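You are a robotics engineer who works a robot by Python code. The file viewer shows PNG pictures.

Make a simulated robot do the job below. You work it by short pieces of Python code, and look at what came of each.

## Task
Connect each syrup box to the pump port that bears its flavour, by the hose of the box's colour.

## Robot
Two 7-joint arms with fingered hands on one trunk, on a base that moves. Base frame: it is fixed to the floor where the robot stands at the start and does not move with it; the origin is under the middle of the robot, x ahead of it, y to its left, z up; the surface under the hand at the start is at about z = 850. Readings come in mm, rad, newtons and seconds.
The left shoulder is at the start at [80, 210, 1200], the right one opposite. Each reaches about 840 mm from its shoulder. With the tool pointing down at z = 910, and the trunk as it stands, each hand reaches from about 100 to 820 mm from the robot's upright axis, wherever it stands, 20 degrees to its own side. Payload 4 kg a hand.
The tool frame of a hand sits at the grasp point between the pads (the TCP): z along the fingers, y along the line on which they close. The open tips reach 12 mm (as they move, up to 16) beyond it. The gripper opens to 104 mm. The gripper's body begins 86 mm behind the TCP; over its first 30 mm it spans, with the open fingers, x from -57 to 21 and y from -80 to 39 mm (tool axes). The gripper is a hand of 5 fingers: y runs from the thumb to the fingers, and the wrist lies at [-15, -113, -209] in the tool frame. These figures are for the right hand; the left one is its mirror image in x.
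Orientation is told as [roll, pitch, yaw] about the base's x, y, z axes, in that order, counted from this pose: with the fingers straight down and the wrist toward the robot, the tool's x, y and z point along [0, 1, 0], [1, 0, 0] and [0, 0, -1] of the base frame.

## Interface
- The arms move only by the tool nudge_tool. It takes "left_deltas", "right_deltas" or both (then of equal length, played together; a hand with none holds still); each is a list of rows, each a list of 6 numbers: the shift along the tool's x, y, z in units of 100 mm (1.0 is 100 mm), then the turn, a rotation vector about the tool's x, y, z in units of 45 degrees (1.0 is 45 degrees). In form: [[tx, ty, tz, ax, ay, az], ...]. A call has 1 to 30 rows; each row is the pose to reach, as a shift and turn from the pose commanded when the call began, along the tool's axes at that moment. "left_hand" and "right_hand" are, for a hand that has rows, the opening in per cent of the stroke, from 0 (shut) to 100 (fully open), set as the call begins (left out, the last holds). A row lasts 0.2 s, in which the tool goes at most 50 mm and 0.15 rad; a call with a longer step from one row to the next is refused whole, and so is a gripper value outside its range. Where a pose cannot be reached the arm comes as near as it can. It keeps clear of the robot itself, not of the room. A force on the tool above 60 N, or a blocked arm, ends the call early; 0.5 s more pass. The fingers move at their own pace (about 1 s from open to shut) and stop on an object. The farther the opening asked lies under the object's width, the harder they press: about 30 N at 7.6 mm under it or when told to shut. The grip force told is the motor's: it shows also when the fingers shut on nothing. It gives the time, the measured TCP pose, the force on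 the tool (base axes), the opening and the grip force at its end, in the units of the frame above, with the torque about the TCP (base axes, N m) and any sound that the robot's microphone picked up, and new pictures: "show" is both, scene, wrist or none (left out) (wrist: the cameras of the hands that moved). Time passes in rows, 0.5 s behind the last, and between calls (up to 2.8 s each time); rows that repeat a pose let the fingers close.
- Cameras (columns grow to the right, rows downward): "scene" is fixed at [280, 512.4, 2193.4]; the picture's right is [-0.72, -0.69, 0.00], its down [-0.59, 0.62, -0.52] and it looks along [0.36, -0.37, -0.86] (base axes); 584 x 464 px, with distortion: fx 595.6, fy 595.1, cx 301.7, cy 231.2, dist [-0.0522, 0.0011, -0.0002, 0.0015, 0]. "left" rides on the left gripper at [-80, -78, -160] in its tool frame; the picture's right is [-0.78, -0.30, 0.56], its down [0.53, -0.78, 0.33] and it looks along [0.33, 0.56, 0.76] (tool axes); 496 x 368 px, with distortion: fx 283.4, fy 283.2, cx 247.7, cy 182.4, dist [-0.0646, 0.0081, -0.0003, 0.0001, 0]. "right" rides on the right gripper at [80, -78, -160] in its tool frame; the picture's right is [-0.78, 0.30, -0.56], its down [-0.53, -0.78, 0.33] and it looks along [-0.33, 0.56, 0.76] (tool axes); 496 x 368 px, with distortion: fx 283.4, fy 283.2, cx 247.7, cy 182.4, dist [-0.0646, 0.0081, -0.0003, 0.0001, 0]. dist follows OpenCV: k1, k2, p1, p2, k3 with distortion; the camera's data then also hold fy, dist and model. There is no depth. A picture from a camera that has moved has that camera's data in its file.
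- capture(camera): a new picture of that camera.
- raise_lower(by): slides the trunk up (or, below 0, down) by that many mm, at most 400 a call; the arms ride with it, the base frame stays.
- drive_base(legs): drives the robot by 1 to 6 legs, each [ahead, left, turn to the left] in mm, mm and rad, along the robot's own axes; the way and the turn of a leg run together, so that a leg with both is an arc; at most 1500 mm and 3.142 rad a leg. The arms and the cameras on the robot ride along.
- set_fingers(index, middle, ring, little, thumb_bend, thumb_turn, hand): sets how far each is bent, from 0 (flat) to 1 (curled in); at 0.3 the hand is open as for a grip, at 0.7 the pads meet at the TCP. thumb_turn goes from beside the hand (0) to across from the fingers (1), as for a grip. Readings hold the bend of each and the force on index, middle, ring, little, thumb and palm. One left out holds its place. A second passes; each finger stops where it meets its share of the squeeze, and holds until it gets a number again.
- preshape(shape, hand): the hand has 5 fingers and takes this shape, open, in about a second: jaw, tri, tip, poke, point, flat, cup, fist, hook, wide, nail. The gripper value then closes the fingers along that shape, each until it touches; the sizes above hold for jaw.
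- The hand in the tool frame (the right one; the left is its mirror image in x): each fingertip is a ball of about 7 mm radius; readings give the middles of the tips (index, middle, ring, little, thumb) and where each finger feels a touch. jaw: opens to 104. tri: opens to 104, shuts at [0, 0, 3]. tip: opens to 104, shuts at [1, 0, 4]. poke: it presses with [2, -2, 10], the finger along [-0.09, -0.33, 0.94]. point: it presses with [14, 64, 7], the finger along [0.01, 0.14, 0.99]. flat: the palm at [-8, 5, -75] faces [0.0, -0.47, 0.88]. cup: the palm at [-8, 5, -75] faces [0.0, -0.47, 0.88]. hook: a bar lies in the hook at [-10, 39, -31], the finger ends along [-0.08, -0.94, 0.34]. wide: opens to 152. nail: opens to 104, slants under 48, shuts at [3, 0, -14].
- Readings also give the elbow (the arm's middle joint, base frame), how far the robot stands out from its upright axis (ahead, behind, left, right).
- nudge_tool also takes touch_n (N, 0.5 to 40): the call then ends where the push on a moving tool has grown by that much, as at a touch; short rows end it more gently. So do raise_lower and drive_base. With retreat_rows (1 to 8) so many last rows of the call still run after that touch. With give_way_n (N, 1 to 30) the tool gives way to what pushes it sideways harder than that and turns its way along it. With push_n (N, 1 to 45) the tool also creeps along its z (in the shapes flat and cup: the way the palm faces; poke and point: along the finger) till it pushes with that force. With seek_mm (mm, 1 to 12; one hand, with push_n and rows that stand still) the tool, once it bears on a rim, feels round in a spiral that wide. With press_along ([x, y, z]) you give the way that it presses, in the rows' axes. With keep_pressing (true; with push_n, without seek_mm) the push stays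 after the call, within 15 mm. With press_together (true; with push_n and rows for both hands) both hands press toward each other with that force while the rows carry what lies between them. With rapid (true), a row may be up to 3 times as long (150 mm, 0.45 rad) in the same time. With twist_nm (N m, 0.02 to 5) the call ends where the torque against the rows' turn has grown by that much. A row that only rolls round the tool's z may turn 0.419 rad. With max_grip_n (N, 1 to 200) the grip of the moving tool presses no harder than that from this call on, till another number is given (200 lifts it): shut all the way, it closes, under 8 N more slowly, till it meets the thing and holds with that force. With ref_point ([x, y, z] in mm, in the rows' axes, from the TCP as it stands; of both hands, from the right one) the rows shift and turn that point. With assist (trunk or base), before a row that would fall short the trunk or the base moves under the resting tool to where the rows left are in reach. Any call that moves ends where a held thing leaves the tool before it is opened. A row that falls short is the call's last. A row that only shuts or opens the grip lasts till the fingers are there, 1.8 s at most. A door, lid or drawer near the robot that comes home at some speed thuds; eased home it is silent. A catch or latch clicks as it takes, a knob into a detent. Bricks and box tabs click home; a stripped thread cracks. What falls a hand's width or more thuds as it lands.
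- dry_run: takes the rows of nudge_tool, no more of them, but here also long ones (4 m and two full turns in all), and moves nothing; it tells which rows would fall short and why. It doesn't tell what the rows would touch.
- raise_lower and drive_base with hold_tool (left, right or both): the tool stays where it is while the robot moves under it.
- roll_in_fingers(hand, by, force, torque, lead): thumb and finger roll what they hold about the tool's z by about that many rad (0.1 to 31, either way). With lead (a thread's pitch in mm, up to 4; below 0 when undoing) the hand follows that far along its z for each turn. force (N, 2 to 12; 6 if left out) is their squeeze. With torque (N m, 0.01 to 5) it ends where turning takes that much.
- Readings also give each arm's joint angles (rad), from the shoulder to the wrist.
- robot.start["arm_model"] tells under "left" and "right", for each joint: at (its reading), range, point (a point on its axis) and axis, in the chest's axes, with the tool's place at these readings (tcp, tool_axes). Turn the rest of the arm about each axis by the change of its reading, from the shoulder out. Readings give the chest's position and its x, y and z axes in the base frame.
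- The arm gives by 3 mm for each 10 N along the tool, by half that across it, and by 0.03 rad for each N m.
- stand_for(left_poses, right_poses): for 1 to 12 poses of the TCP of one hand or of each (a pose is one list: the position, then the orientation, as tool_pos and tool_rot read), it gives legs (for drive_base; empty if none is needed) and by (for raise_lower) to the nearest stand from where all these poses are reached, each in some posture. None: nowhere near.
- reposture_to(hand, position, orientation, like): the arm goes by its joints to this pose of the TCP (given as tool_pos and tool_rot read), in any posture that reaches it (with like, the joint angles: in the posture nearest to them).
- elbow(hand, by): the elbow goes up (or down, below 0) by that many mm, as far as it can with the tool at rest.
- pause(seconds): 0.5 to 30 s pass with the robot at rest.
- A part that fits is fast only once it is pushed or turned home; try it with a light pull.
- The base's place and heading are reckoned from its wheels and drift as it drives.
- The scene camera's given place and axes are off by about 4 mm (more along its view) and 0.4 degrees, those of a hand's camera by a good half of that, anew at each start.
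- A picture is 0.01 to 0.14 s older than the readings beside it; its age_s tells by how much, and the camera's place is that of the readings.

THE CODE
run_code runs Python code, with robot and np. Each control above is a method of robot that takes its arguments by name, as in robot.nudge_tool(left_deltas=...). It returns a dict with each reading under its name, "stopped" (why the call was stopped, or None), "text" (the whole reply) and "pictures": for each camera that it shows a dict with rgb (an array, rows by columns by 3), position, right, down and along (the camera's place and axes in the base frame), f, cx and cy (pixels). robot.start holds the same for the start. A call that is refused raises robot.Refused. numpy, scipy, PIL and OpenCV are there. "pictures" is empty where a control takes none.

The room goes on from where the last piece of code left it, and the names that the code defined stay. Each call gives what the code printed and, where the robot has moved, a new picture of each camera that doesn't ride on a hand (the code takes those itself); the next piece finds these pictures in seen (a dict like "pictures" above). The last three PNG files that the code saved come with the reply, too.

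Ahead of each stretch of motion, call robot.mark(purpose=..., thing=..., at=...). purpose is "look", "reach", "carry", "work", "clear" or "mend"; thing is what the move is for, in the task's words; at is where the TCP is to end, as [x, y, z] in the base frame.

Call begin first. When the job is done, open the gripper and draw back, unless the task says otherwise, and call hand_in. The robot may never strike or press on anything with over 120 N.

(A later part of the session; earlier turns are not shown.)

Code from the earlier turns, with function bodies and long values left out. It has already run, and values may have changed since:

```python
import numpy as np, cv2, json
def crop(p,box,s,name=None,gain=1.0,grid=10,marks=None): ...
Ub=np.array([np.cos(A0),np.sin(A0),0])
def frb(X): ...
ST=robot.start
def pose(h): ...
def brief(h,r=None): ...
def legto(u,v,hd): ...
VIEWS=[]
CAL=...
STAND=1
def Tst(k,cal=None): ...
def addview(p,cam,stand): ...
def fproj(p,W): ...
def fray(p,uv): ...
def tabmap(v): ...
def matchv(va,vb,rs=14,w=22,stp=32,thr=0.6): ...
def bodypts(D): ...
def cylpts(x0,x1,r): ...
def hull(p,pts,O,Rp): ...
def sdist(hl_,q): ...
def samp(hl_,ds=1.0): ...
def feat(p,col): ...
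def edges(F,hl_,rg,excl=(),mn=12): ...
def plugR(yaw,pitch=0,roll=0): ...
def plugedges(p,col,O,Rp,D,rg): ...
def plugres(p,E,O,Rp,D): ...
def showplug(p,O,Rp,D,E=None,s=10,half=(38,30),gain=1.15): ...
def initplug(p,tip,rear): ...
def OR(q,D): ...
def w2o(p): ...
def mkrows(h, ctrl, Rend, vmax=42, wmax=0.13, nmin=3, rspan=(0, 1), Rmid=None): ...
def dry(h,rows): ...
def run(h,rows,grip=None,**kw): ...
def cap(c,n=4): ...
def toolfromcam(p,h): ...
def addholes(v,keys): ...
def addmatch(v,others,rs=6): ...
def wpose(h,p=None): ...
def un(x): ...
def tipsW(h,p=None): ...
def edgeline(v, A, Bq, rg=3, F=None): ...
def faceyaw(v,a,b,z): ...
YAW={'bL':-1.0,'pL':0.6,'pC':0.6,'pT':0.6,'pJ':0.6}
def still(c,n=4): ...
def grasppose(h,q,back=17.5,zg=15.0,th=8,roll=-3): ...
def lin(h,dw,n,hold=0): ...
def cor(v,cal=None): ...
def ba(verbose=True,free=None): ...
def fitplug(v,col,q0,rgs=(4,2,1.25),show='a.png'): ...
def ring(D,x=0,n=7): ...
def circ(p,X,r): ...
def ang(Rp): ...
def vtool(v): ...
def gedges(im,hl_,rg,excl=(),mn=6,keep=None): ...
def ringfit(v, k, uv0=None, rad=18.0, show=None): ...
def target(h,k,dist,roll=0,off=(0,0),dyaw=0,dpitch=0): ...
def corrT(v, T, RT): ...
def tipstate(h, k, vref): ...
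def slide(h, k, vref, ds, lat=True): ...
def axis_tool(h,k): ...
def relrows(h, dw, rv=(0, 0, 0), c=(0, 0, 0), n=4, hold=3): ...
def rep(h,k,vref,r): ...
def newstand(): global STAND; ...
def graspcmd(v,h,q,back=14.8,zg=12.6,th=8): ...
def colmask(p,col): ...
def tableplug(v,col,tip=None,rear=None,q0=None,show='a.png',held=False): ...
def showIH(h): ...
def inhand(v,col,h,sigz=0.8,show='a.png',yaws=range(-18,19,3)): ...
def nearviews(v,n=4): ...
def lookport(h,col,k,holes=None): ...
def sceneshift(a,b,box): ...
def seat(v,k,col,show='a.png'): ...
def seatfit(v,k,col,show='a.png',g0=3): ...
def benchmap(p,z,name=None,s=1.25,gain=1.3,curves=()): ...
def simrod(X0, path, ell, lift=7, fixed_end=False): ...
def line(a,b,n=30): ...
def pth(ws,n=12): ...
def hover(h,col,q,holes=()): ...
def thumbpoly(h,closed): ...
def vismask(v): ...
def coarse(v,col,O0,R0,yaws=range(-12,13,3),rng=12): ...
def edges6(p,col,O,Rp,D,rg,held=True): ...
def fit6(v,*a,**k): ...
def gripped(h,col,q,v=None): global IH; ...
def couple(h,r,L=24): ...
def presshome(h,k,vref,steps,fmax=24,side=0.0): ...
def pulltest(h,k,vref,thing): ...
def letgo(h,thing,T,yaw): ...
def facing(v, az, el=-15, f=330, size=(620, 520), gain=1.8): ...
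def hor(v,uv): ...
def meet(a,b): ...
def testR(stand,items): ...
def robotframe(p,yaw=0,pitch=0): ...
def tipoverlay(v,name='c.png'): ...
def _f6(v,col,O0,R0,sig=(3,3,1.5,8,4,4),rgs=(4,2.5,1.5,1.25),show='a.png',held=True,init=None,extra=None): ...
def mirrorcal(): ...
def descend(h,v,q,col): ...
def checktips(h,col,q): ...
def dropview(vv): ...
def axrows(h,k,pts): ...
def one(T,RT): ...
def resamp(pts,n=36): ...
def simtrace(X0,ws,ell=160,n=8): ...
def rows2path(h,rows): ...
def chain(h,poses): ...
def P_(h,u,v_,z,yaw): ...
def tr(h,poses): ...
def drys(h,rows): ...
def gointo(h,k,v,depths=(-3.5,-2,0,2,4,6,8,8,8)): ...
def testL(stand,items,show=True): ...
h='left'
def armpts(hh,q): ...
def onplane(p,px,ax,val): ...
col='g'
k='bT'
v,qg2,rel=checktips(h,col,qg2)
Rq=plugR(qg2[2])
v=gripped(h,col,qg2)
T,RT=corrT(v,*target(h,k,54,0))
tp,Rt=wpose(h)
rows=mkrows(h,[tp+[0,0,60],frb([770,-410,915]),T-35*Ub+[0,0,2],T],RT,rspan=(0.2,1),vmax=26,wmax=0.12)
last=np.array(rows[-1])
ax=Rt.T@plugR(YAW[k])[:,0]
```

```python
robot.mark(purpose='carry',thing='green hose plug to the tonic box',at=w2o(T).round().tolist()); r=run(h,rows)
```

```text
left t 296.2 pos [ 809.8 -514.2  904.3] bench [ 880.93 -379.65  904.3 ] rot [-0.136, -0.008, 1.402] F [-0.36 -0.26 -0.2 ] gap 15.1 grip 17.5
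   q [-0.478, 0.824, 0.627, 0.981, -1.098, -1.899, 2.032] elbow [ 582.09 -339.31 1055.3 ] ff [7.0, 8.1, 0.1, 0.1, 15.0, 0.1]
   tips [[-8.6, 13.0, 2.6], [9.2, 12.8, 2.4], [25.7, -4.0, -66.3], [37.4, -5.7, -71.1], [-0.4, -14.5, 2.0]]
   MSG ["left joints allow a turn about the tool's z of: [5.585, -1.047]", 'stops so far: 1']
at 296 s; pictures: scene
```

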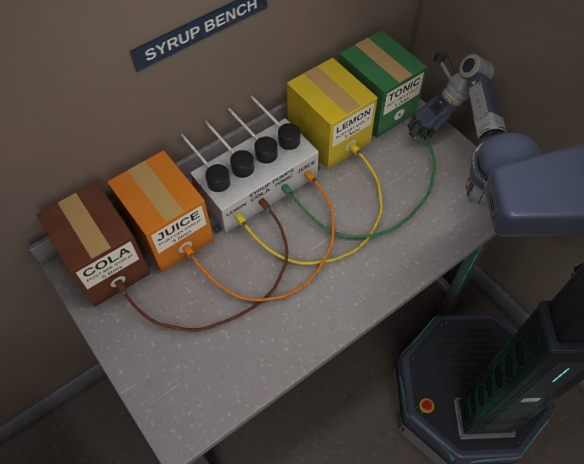

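```python
v,IH2=lookport(h,col,k,holes=['bT']); print(IH2)
d=robot.dry_run(left_deltas=[[0,0,0,0,0,0]]); print(d['text']); tpo,Rto=toolfromcam(v['p'],h); print((np.array(ST[h+'_fingertips'])@Rto.T+tpo).round(1).tolist())
```

```text
ring r 4.87 res 0.13
bT hole pred [367.2  175.26] seen [366.69 175.64]
dv [ 0.15  0.17 -0.44  0.6   2.63 -0.38] hole [ 969.77 -380.78  900.5 ]
fit6 d [ 0.25 -0.91  1.02 -1.61 -2.28 -0.53] n [76, 37, 26] res 0.13
plug angles [-0.67 -2.39 -0.53] tip [-54.12   1.21   0.44]
(array([-14.49,  -0.95,   5.42]), array([[-1.  ,  0.  , -0.1 ],
       [-0.  ,  1.  ,  0.02],
       [ 0.1 ,  0.02, -1.  ]]))
every row is in reach
left fingertips at the last pose, as now bent (base frame): [[821.0, -503.0, 902.0], [803.0, -500.0, 900.0], [776.0, -514.0, 966.0], [763.0, -512.0, 969.0], [807.0, -528.0, 902.0]]
[[820.8, -501.4, 902.8], [803.3, -498.6, 900.5], [774.8, -511.3, 966.1], [762.5, -511.0, 969.2], [808.0, -527.1, 902.0]]
at 296 s; pictures: scene, b.png, a.png
```

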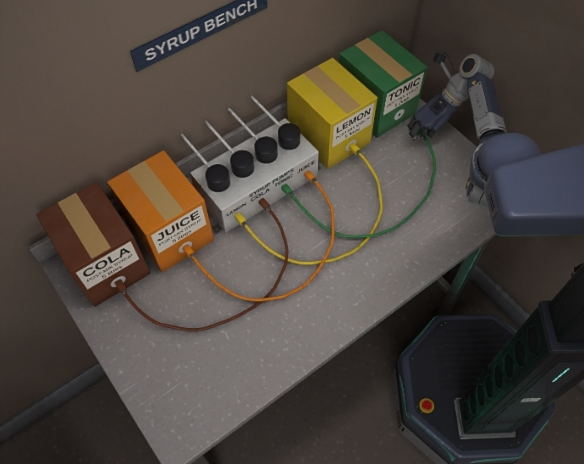

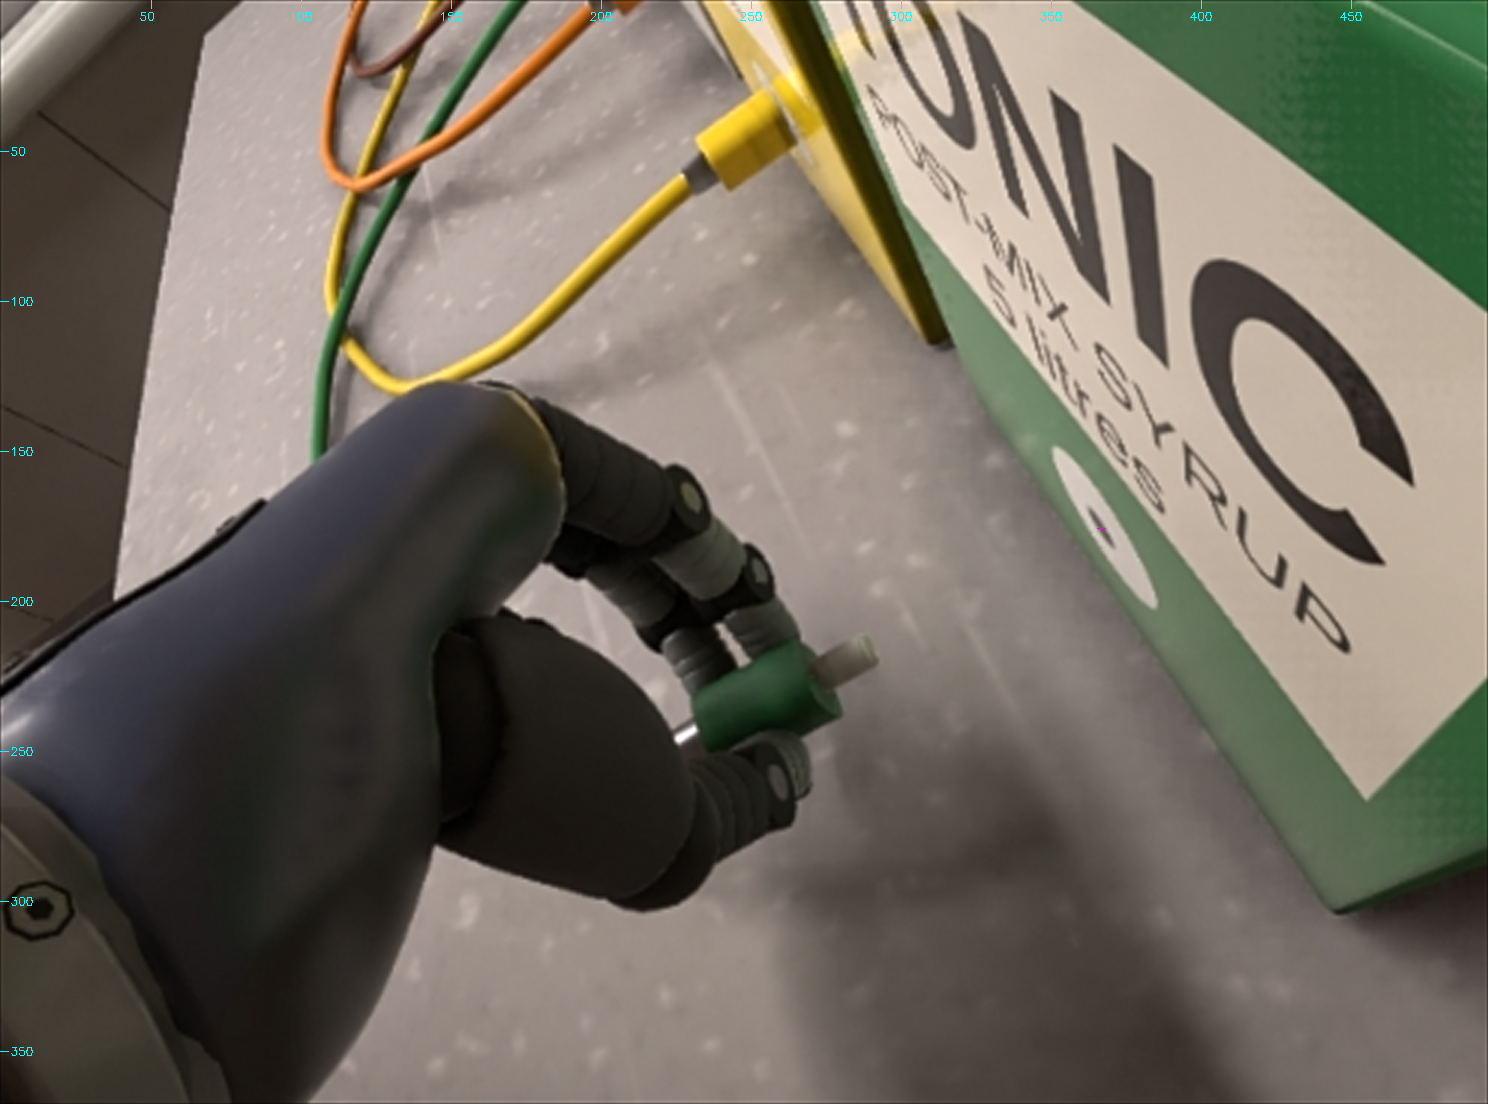

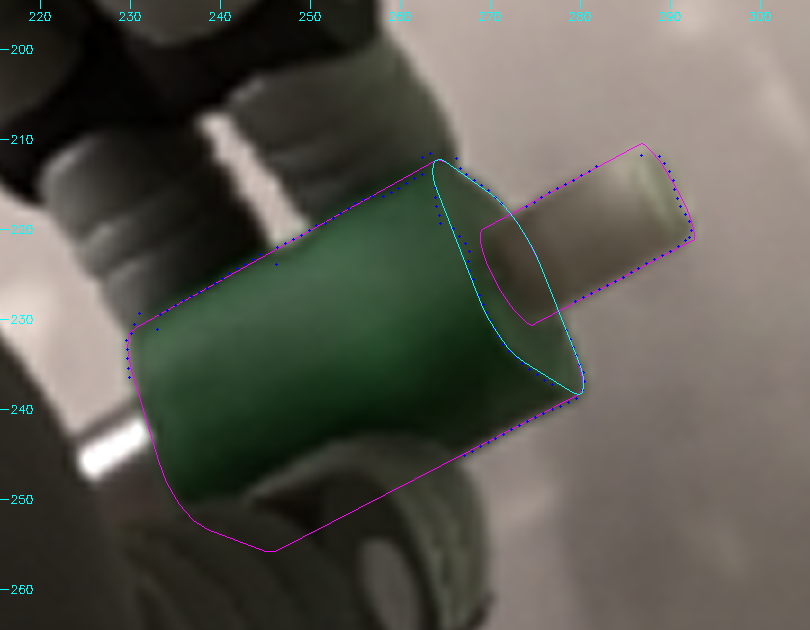

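```python
IH=IH2
T,RT=corrT(v,*target(h,k,5,0,off=(0.35,0.1),dpitch=-1.2)); print('lean',np.degrees(np.arcsin(-RT[2,0])))
rows=mkrows(h,[T-25*Ub,T],RT,vmax=15,rspan=(0,0.7)); Rt=wpose(h)[1]; last=np.array(rows[-1]); ax=Rt.T@plugR(YAW[k])[:,0]
rows+=[(last+np.r_[ax*(d+5)/100,0,0,0]).round(5).tolist() for d in (-3.5,-2,0,2,4,6,8,8,8)]
robot.mark(purpose='work',thing='green plug into the tonic box port',at=w2o(T+18*Ub).round().tolist())
if 6<np.degrees(np.arcsin(-RT[2,0]))<8 and drys(h,rows): r=run(h,rows); rep(h,k,v,r)
```

```text
lean 6.843090728241371
15 every row is in reach
left t 299.5 pos [ 870.1 -524.7  902.2] bench [ 942.13 -380.48  902.2 ] rot [-0.11, -0.017, 1.431] F [-3.06  0.12  1.  ] gap 15.1 grip 17.5
   q [-0.267, 1.028, 0.602, 0.585, -1.126, -1.801, 2.121] elbow [ 648.1  -344.84 1102.6 ] ff [5.9, 9.4, 0.0, 0.0, 14.7, 0.0]
   tips [[-8.2, 13.9, 3.9], [7.3, 12.6, 3.5], [25.7, -4.0, -66.3], [37.4, -5.7, -71.1], [-0.4, -14.5, 2.0]]
   MSG ["left joints allow a turn about the tool's z of: [4.363, -0.524]", 'stops so far: 1']
   touch [[-7.9, 9.1, 4.1], [8.3, 8.7, 2.6], [-0.4, -9.1, 1.6]] Fmean [-3.84  1.16 -0.39] M [-0.01 -0.02 -0.02] tip [ 7.   -0.91  0.32]
at 300 s; pictures: scene
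```

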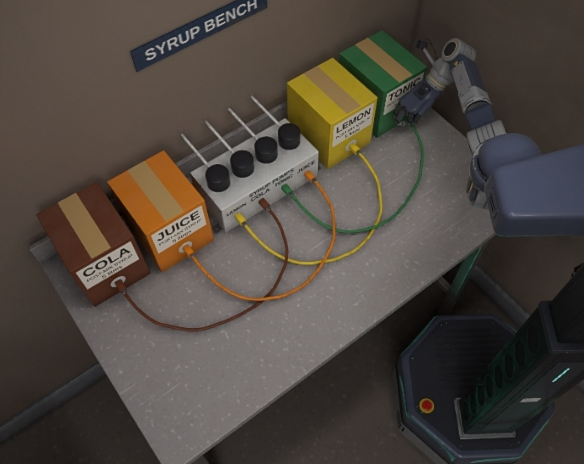

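```python
robot.mark(purpose='work',thing='press the green plug home in the tonic box',at=(np.array(ST[h+'_tool_pos'])+7*Ub).round().tolist())
r=run(h,axrows(h,k,[(1,0,0),(2,0,0),(2.5,0,0),(2.5,0,0),(2.5,0,0)]),grip=6.9); rep(h,k,v,r)
print(presshome(h,k,v,[5,6,2.5],fmax=15,side=0.5))
```

```text
left t 301.0 pos [ 872.  -525.3  904. ] bench [ 944.11 -380.77  904.  ] rot [-0.109, -0.018, 1.428] F [-3.98  0.17  2.  ] gap 12.6 grip 19.6
   q [-0.262, 1.033, 0.6, 0.574, -1.126, -1.798, 2.122] elbow [ 647.58 -346.04 1104.4 ] ff [7.8, 10.4, 0.1, 0.0, 17.5, 0.0]
   tips [[-9.3, 12.6, 4.1], [8.9, 12.9, 2.7], [25.7, -4.0, -66.3], [37.4, -5.7, -71.1], [0.6, -13.9, 1.9]]
   MSG ["left joints allow a turn about the tool's z of: [4.363, -0.349]", 'stops so far: 1']
   touch [[-9.0, 9.0, 4.0], [9.2, 7.7, 2.9], [1.1, -9.0, 2.8]] Fmean [-4.72  1.41  0.47] M [0.02 0.   0.  ] tip [ 8.16 -0.11 -0.74]
left t 302.1 pos [ 874.7 -525.1  904.3] bench [ 946.74 -380.15  904.3 ] rot [-0.102, -0.018, 1.429] F [-7.97  2.37 -0.2 ] gap 12.7 grip 21.3
   q [-0.248, 1.051, 0.599, 0.541, -1.126, -1.796, 2.131] elbow [ 653.15 -346.05 1111.8 ] ff [9.5, 11.0, 0.1, 0.1, 18.3, 0.0]
   tips [[-8.1, 12.8, 4.4], [8.9, 12.9, 2.7], [25.7, -4.0, -66.3], [37.4, -5.7, -71.1], [0.6, -13.9, 1.9]]
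   MSG ["left joints allow a turn about the tool's z of: [4.363, -0.349]", 'stops so far: 1']
   >> F [-9.22  1.77  0.  ] couple [ 28.   3. -73.] tip [ 9.42 -0.32 -1.06]
left t 303.2 pos [ 877.9 -525.8  903.7] bench [ 950.01 -380.34  903.7 ] rot [-0.103, -0.018, 1.434] F [-16.12   0.76   0.1 ] gap 12.1 grip 20.0
   q [-0.229, 1.068, 0.597, 0.501, -1.126, -1.787, 2.143] elbow [ 656.94 -345.04 1112.7 ] ff [14.4, 11.4, 0.1, 0.1, 18.6, 0.0]
   tips [[-9.4, 13.1, 3.5], [8.9, 12.9, 2.7], [25.7, -4.0, -66.3], [37.4, -5.7, -71.1], [2.0, -14.1, 1.8]]
   MSG ["left joints allow a turn about the tool's z of: [4.189, -0.349]", 'stops so far: 1']
   >> F [-15.55   2.01   0.01] couple [-22. -89.  82.] tip [12.54  0.12 -0.13]
False
at 303 s; pictures: scene
```

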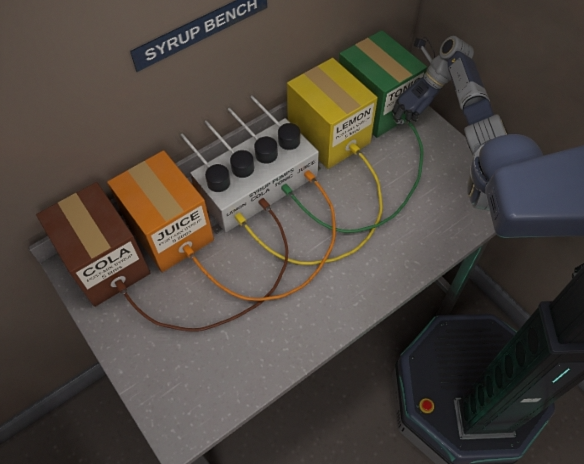

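```python
c=robot.capture(camera='scene'); print([l for l in c['text'].split('\n') if 'heard' in l])
print(presshome(h,k,v,[2.5],fmax=20,side=0.0))
c=robot.capture(camera='scene'); print([l for l in c['text'].split('\n') if 'heard' in l])
```

```text
[]
left t 304.1 pos [ 879.5 -525.5  903.5] bench [ 951.54 -379.79  903.5 ] rot [-0.106, -0.022, 1.435] F [-18.37   2.12   2.3 ] gap 12.5 grip 21.1
   q [-0.22, 1.079, 0.595, 0.475, -1.127, -1.782, 2.157] elbow [ 662.76 -342.79 1115.1 ] ff [19.4, 11.1, 0.0, 0.0, 19.3, 0.0]
   tips [[-8.6, 12.9, 3.8], [9.5, 12.0, 4.1], [25.7, -4.0, -66.3], [37.4, -5.7, -71.1], [2.8, -13.4, 1.1]]
   MSG ["left joints allow a turn about the tool's z of: [4.189, -0.175]", 'heard: snap', 'stops so far: 1']
   >> F [-18.85   1.74   2.35] couple [  24. -199.  148.] tip [15.86  0.67 -0.55]
SNAP
True
[]
at 304 s; pictures: scene
```

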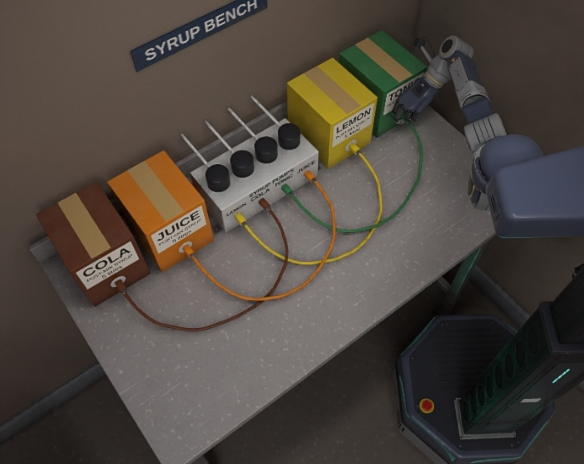

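```python
F=pulltest(h,k,v,'the green plug in the tonic box'); print(F)
if F>3.8: r=letgo(h,'green plug in the tonic box',frb([790,-340,1000]),-42)
```

```text
left t 305.4 pos [ 878.4 -524.1  903.3] bench [ 950.23 -378.58  903.3 ] rot [-0.116, -0.015, 1.426] F [ 6.38 -0.6  -0.2 ] gap 11.9 grip 18.9
   q [-0.257, 1.035, 0.593, 0.576, -1.124, -1.792, 2.122] elbow [ 650.65 -346.25 1103.5 ] ff [9.2, 8.6, 0.1, 0.0, 17.7, 0.1]
   tips [[-8.6, 12.9, 3.8], [9.5, 12.0, 4.1], [25.7, -4.0, -66.3], [37.4, -5.7, -71.1], [1.9, -13.9, 2.3]]
   MSG ["left joints allow a turn about the tool's z of: [4.363, -0.349]", 'stops so far: 1']
   touch [[-7.5, 9.0, 4.0], [9.7, 7.8, 3.7], [2.4, -9.0, 2.9]] Fmean [5.02 0.49 0.19] M [-0.01 -0.02 -0.03] tip [13.44  0.07  1.12]
5.015720448805975
left t 306.3 pos [ 874.6 -526.1  903.5] bench [ 946.8  -381.15  903.5 ] rot [-0.11, -0.018, 1.427] F [ 0.35  0.36 -1.  ] gap 24.7 grip 0.0
   q [-0.253, 1.04, 0.595, 0.562, -1.122, -1.794, 2.126] elbow [ 647.88 -345.99 1103.3 ] ff [0.0, 0.0, 0.0, 0.0, 0.0, 0.0]
   tips [[-8.0, 21.5, 4.1], [9.3, 21.3, 3.8], [25.4, -4.7, -64.2], [36.5, -6.2, -69.8], [1.4, -21.2, 2.3]]
   MSG ["left joints allow a turn about the tool's z of: [4.363, -0.349]", 'stops so far: 1']
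left t 309.0 pos [ 721.3 -458.4  999.2] bench [ 784.72 -338.55  999.2 ] rot [-0.135, -0.001, 0.677] F [-0.56  0.32 -0.6 ] gap 34.4 grip 0.1
   q [-1.091, 0.595, 0.965, 1.922, -1.203, -1.808, 1.063] elbow [ 462.54 -304.88 1016.6 ] ff [0.0, 0.1, 0.0, 0.1, 0.1, 0.0]
   tips [[-8.8, 25.2, 4.5], [8.2, 25.0, 4.3], [24.8, -7.2, -55.5], [36.5, -8.3, -62.3], [1.3, -26.5, 3.6]]
   MSG ["left joints allow a turn about the tool's z of: [2.269, -2.443]", 'stops so far: 1']
at 309 s; pictures: scene
```

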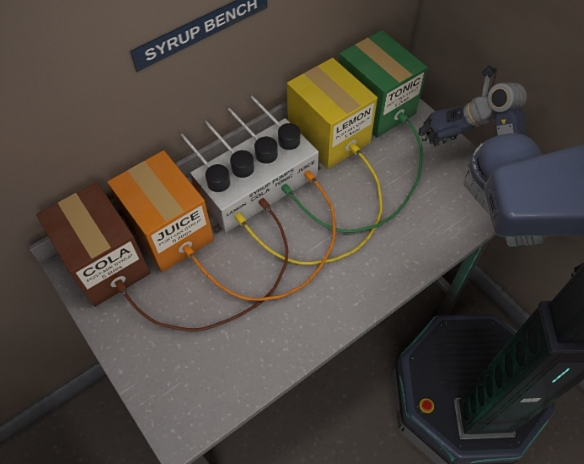

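```python
v=addview(still(h),h,STAND); addmatch(v,nearviews(v),rs=6); ba(False); print(CAL['dv'][v['i']]); seatfit(v,'bT','g',show=None); seatfit(v,'bL','y',show=None)
crop(v['p'],(0,0,496,368),3,'b.png',1.3)
scF=still('scene',8); crop(scF,(20,20,460,350),3,'a.png',1.3)
for nm,box in dict(cola=(40,180,130,250),juice=(110,150,205,215),pump=(195,125,315,195),lemon=(288,58,370,115),tonic=(345,30,420,85)).items(): print(nm,sceneshift(VIEWS[0]['p'],scF,box))
```

```text
[-0.25 -0.32 -0.94  0.5  -0.84 -0.96]
bT gap 1.3 angles [ 0.91 -0.3  -0.02] off [0.06 0.  ] inliers 72 82
bL gap 0.6 angles [ 0.26  0.1  -0.59] off [ 0.04 -0.03] inliers 53 61
cola (array([-0.,  0.], dtype=float32), 1.0)
juice (array([-0.01, -0.01], dtype=float32), 1.0)
pump (array([-0.02, -0.02], dtype=float32), 0.99)
lemon (array([-0.02, -0.03], dtype=float32), 1.0)
tonic (array([0.02, 0.  ], dtype=float32), 0.998)
at 309 s; pictures: b.png, a.png
```

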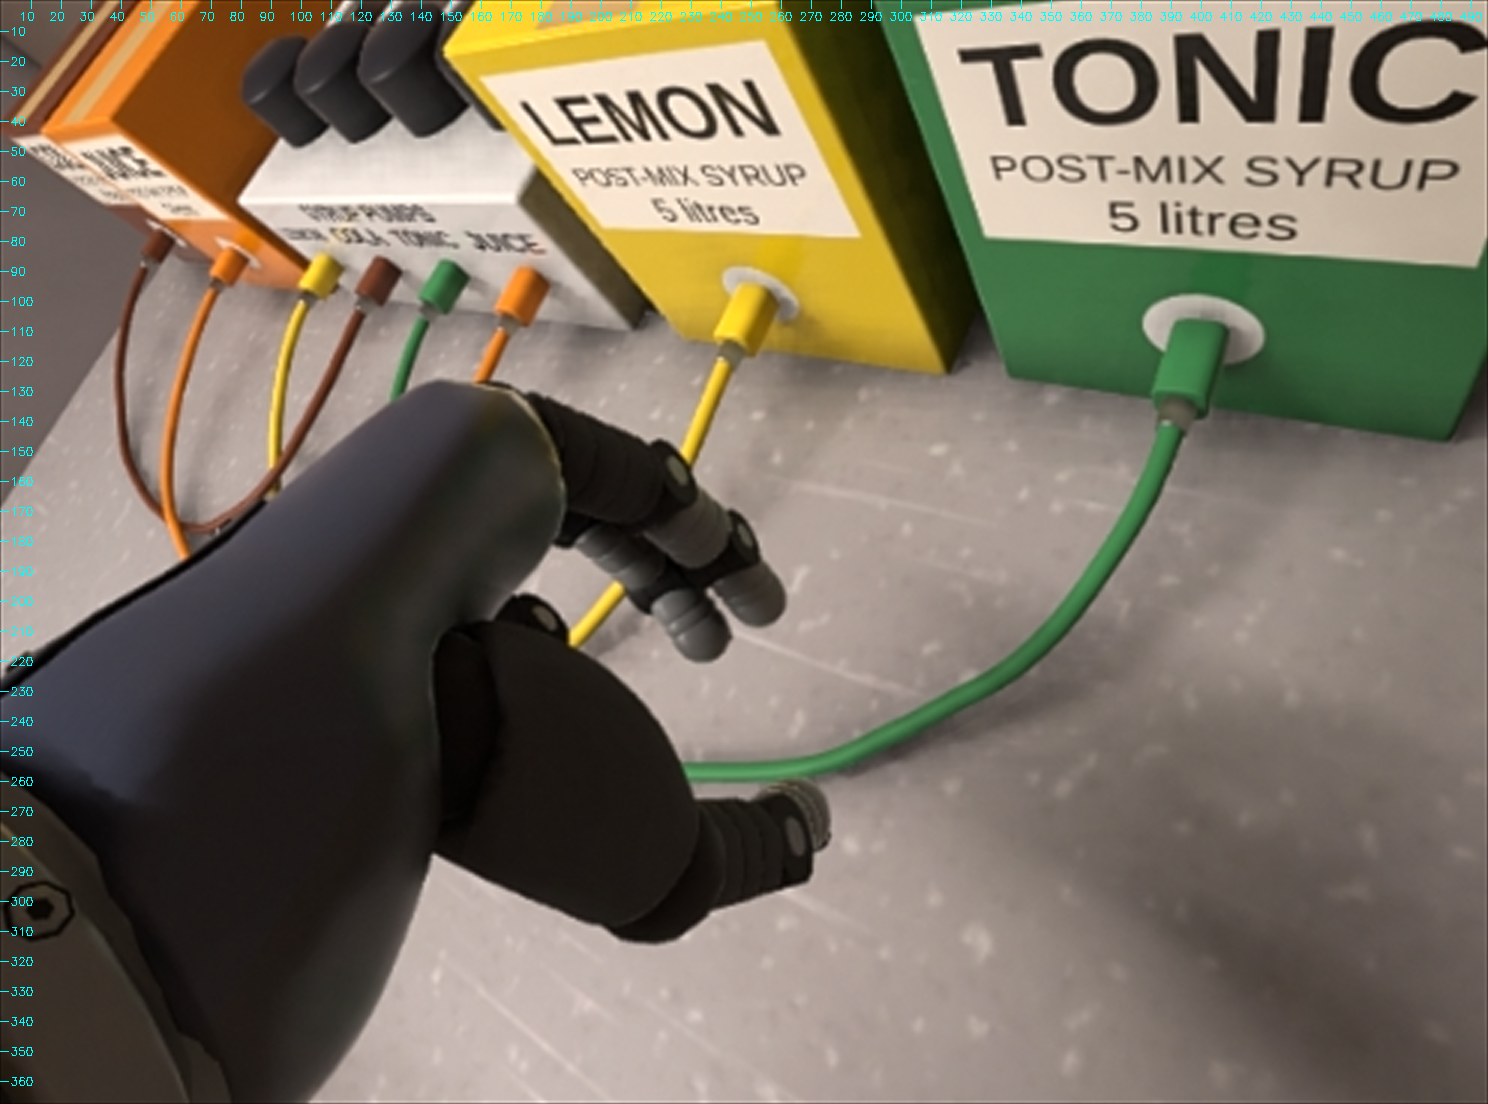

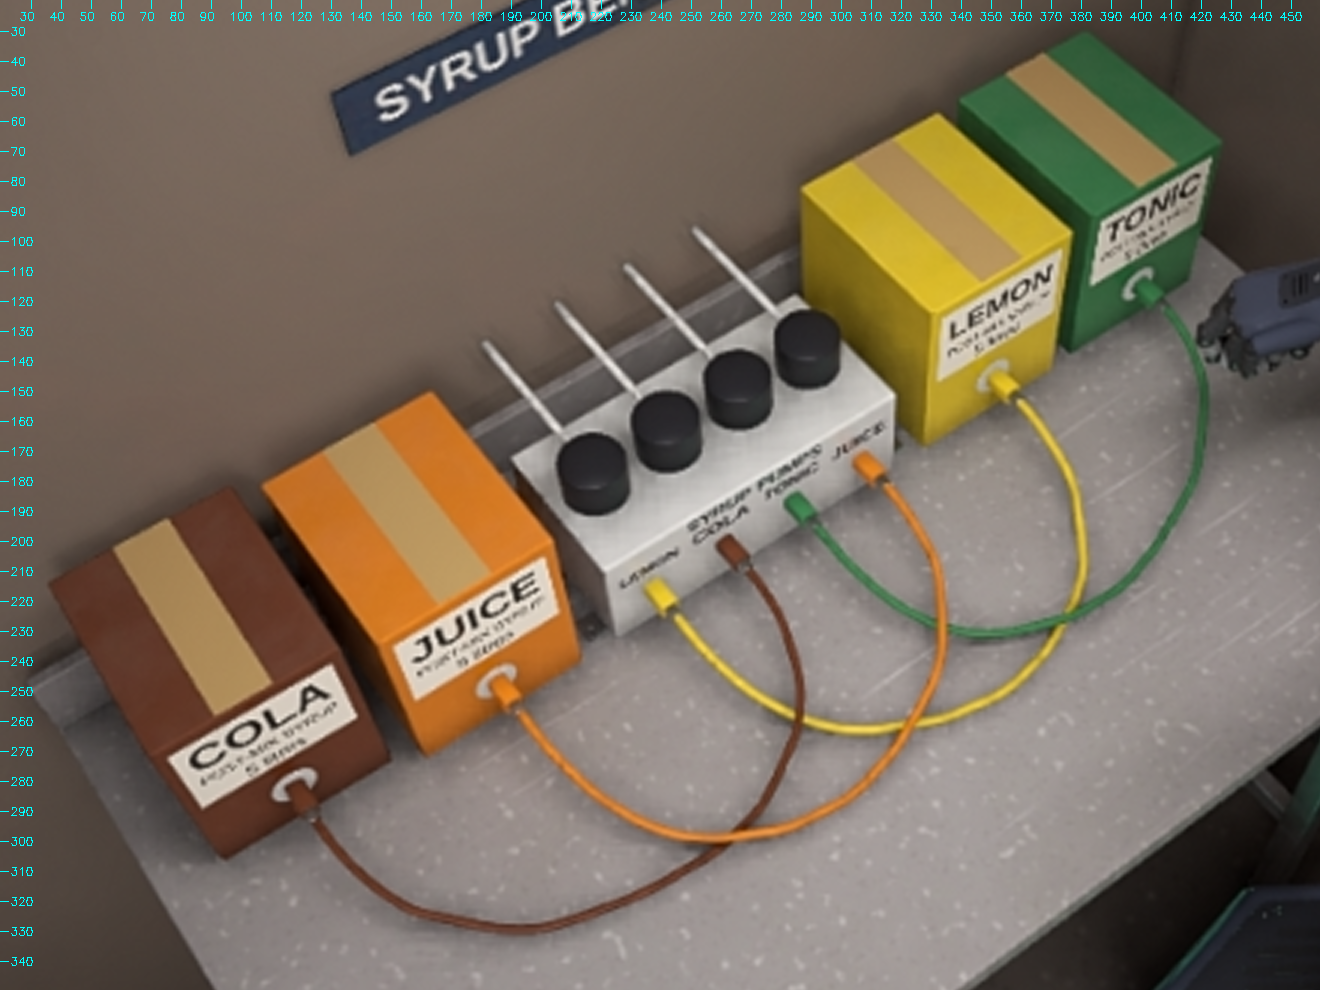

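Request:
hand_in()

```text
Handed in.
```

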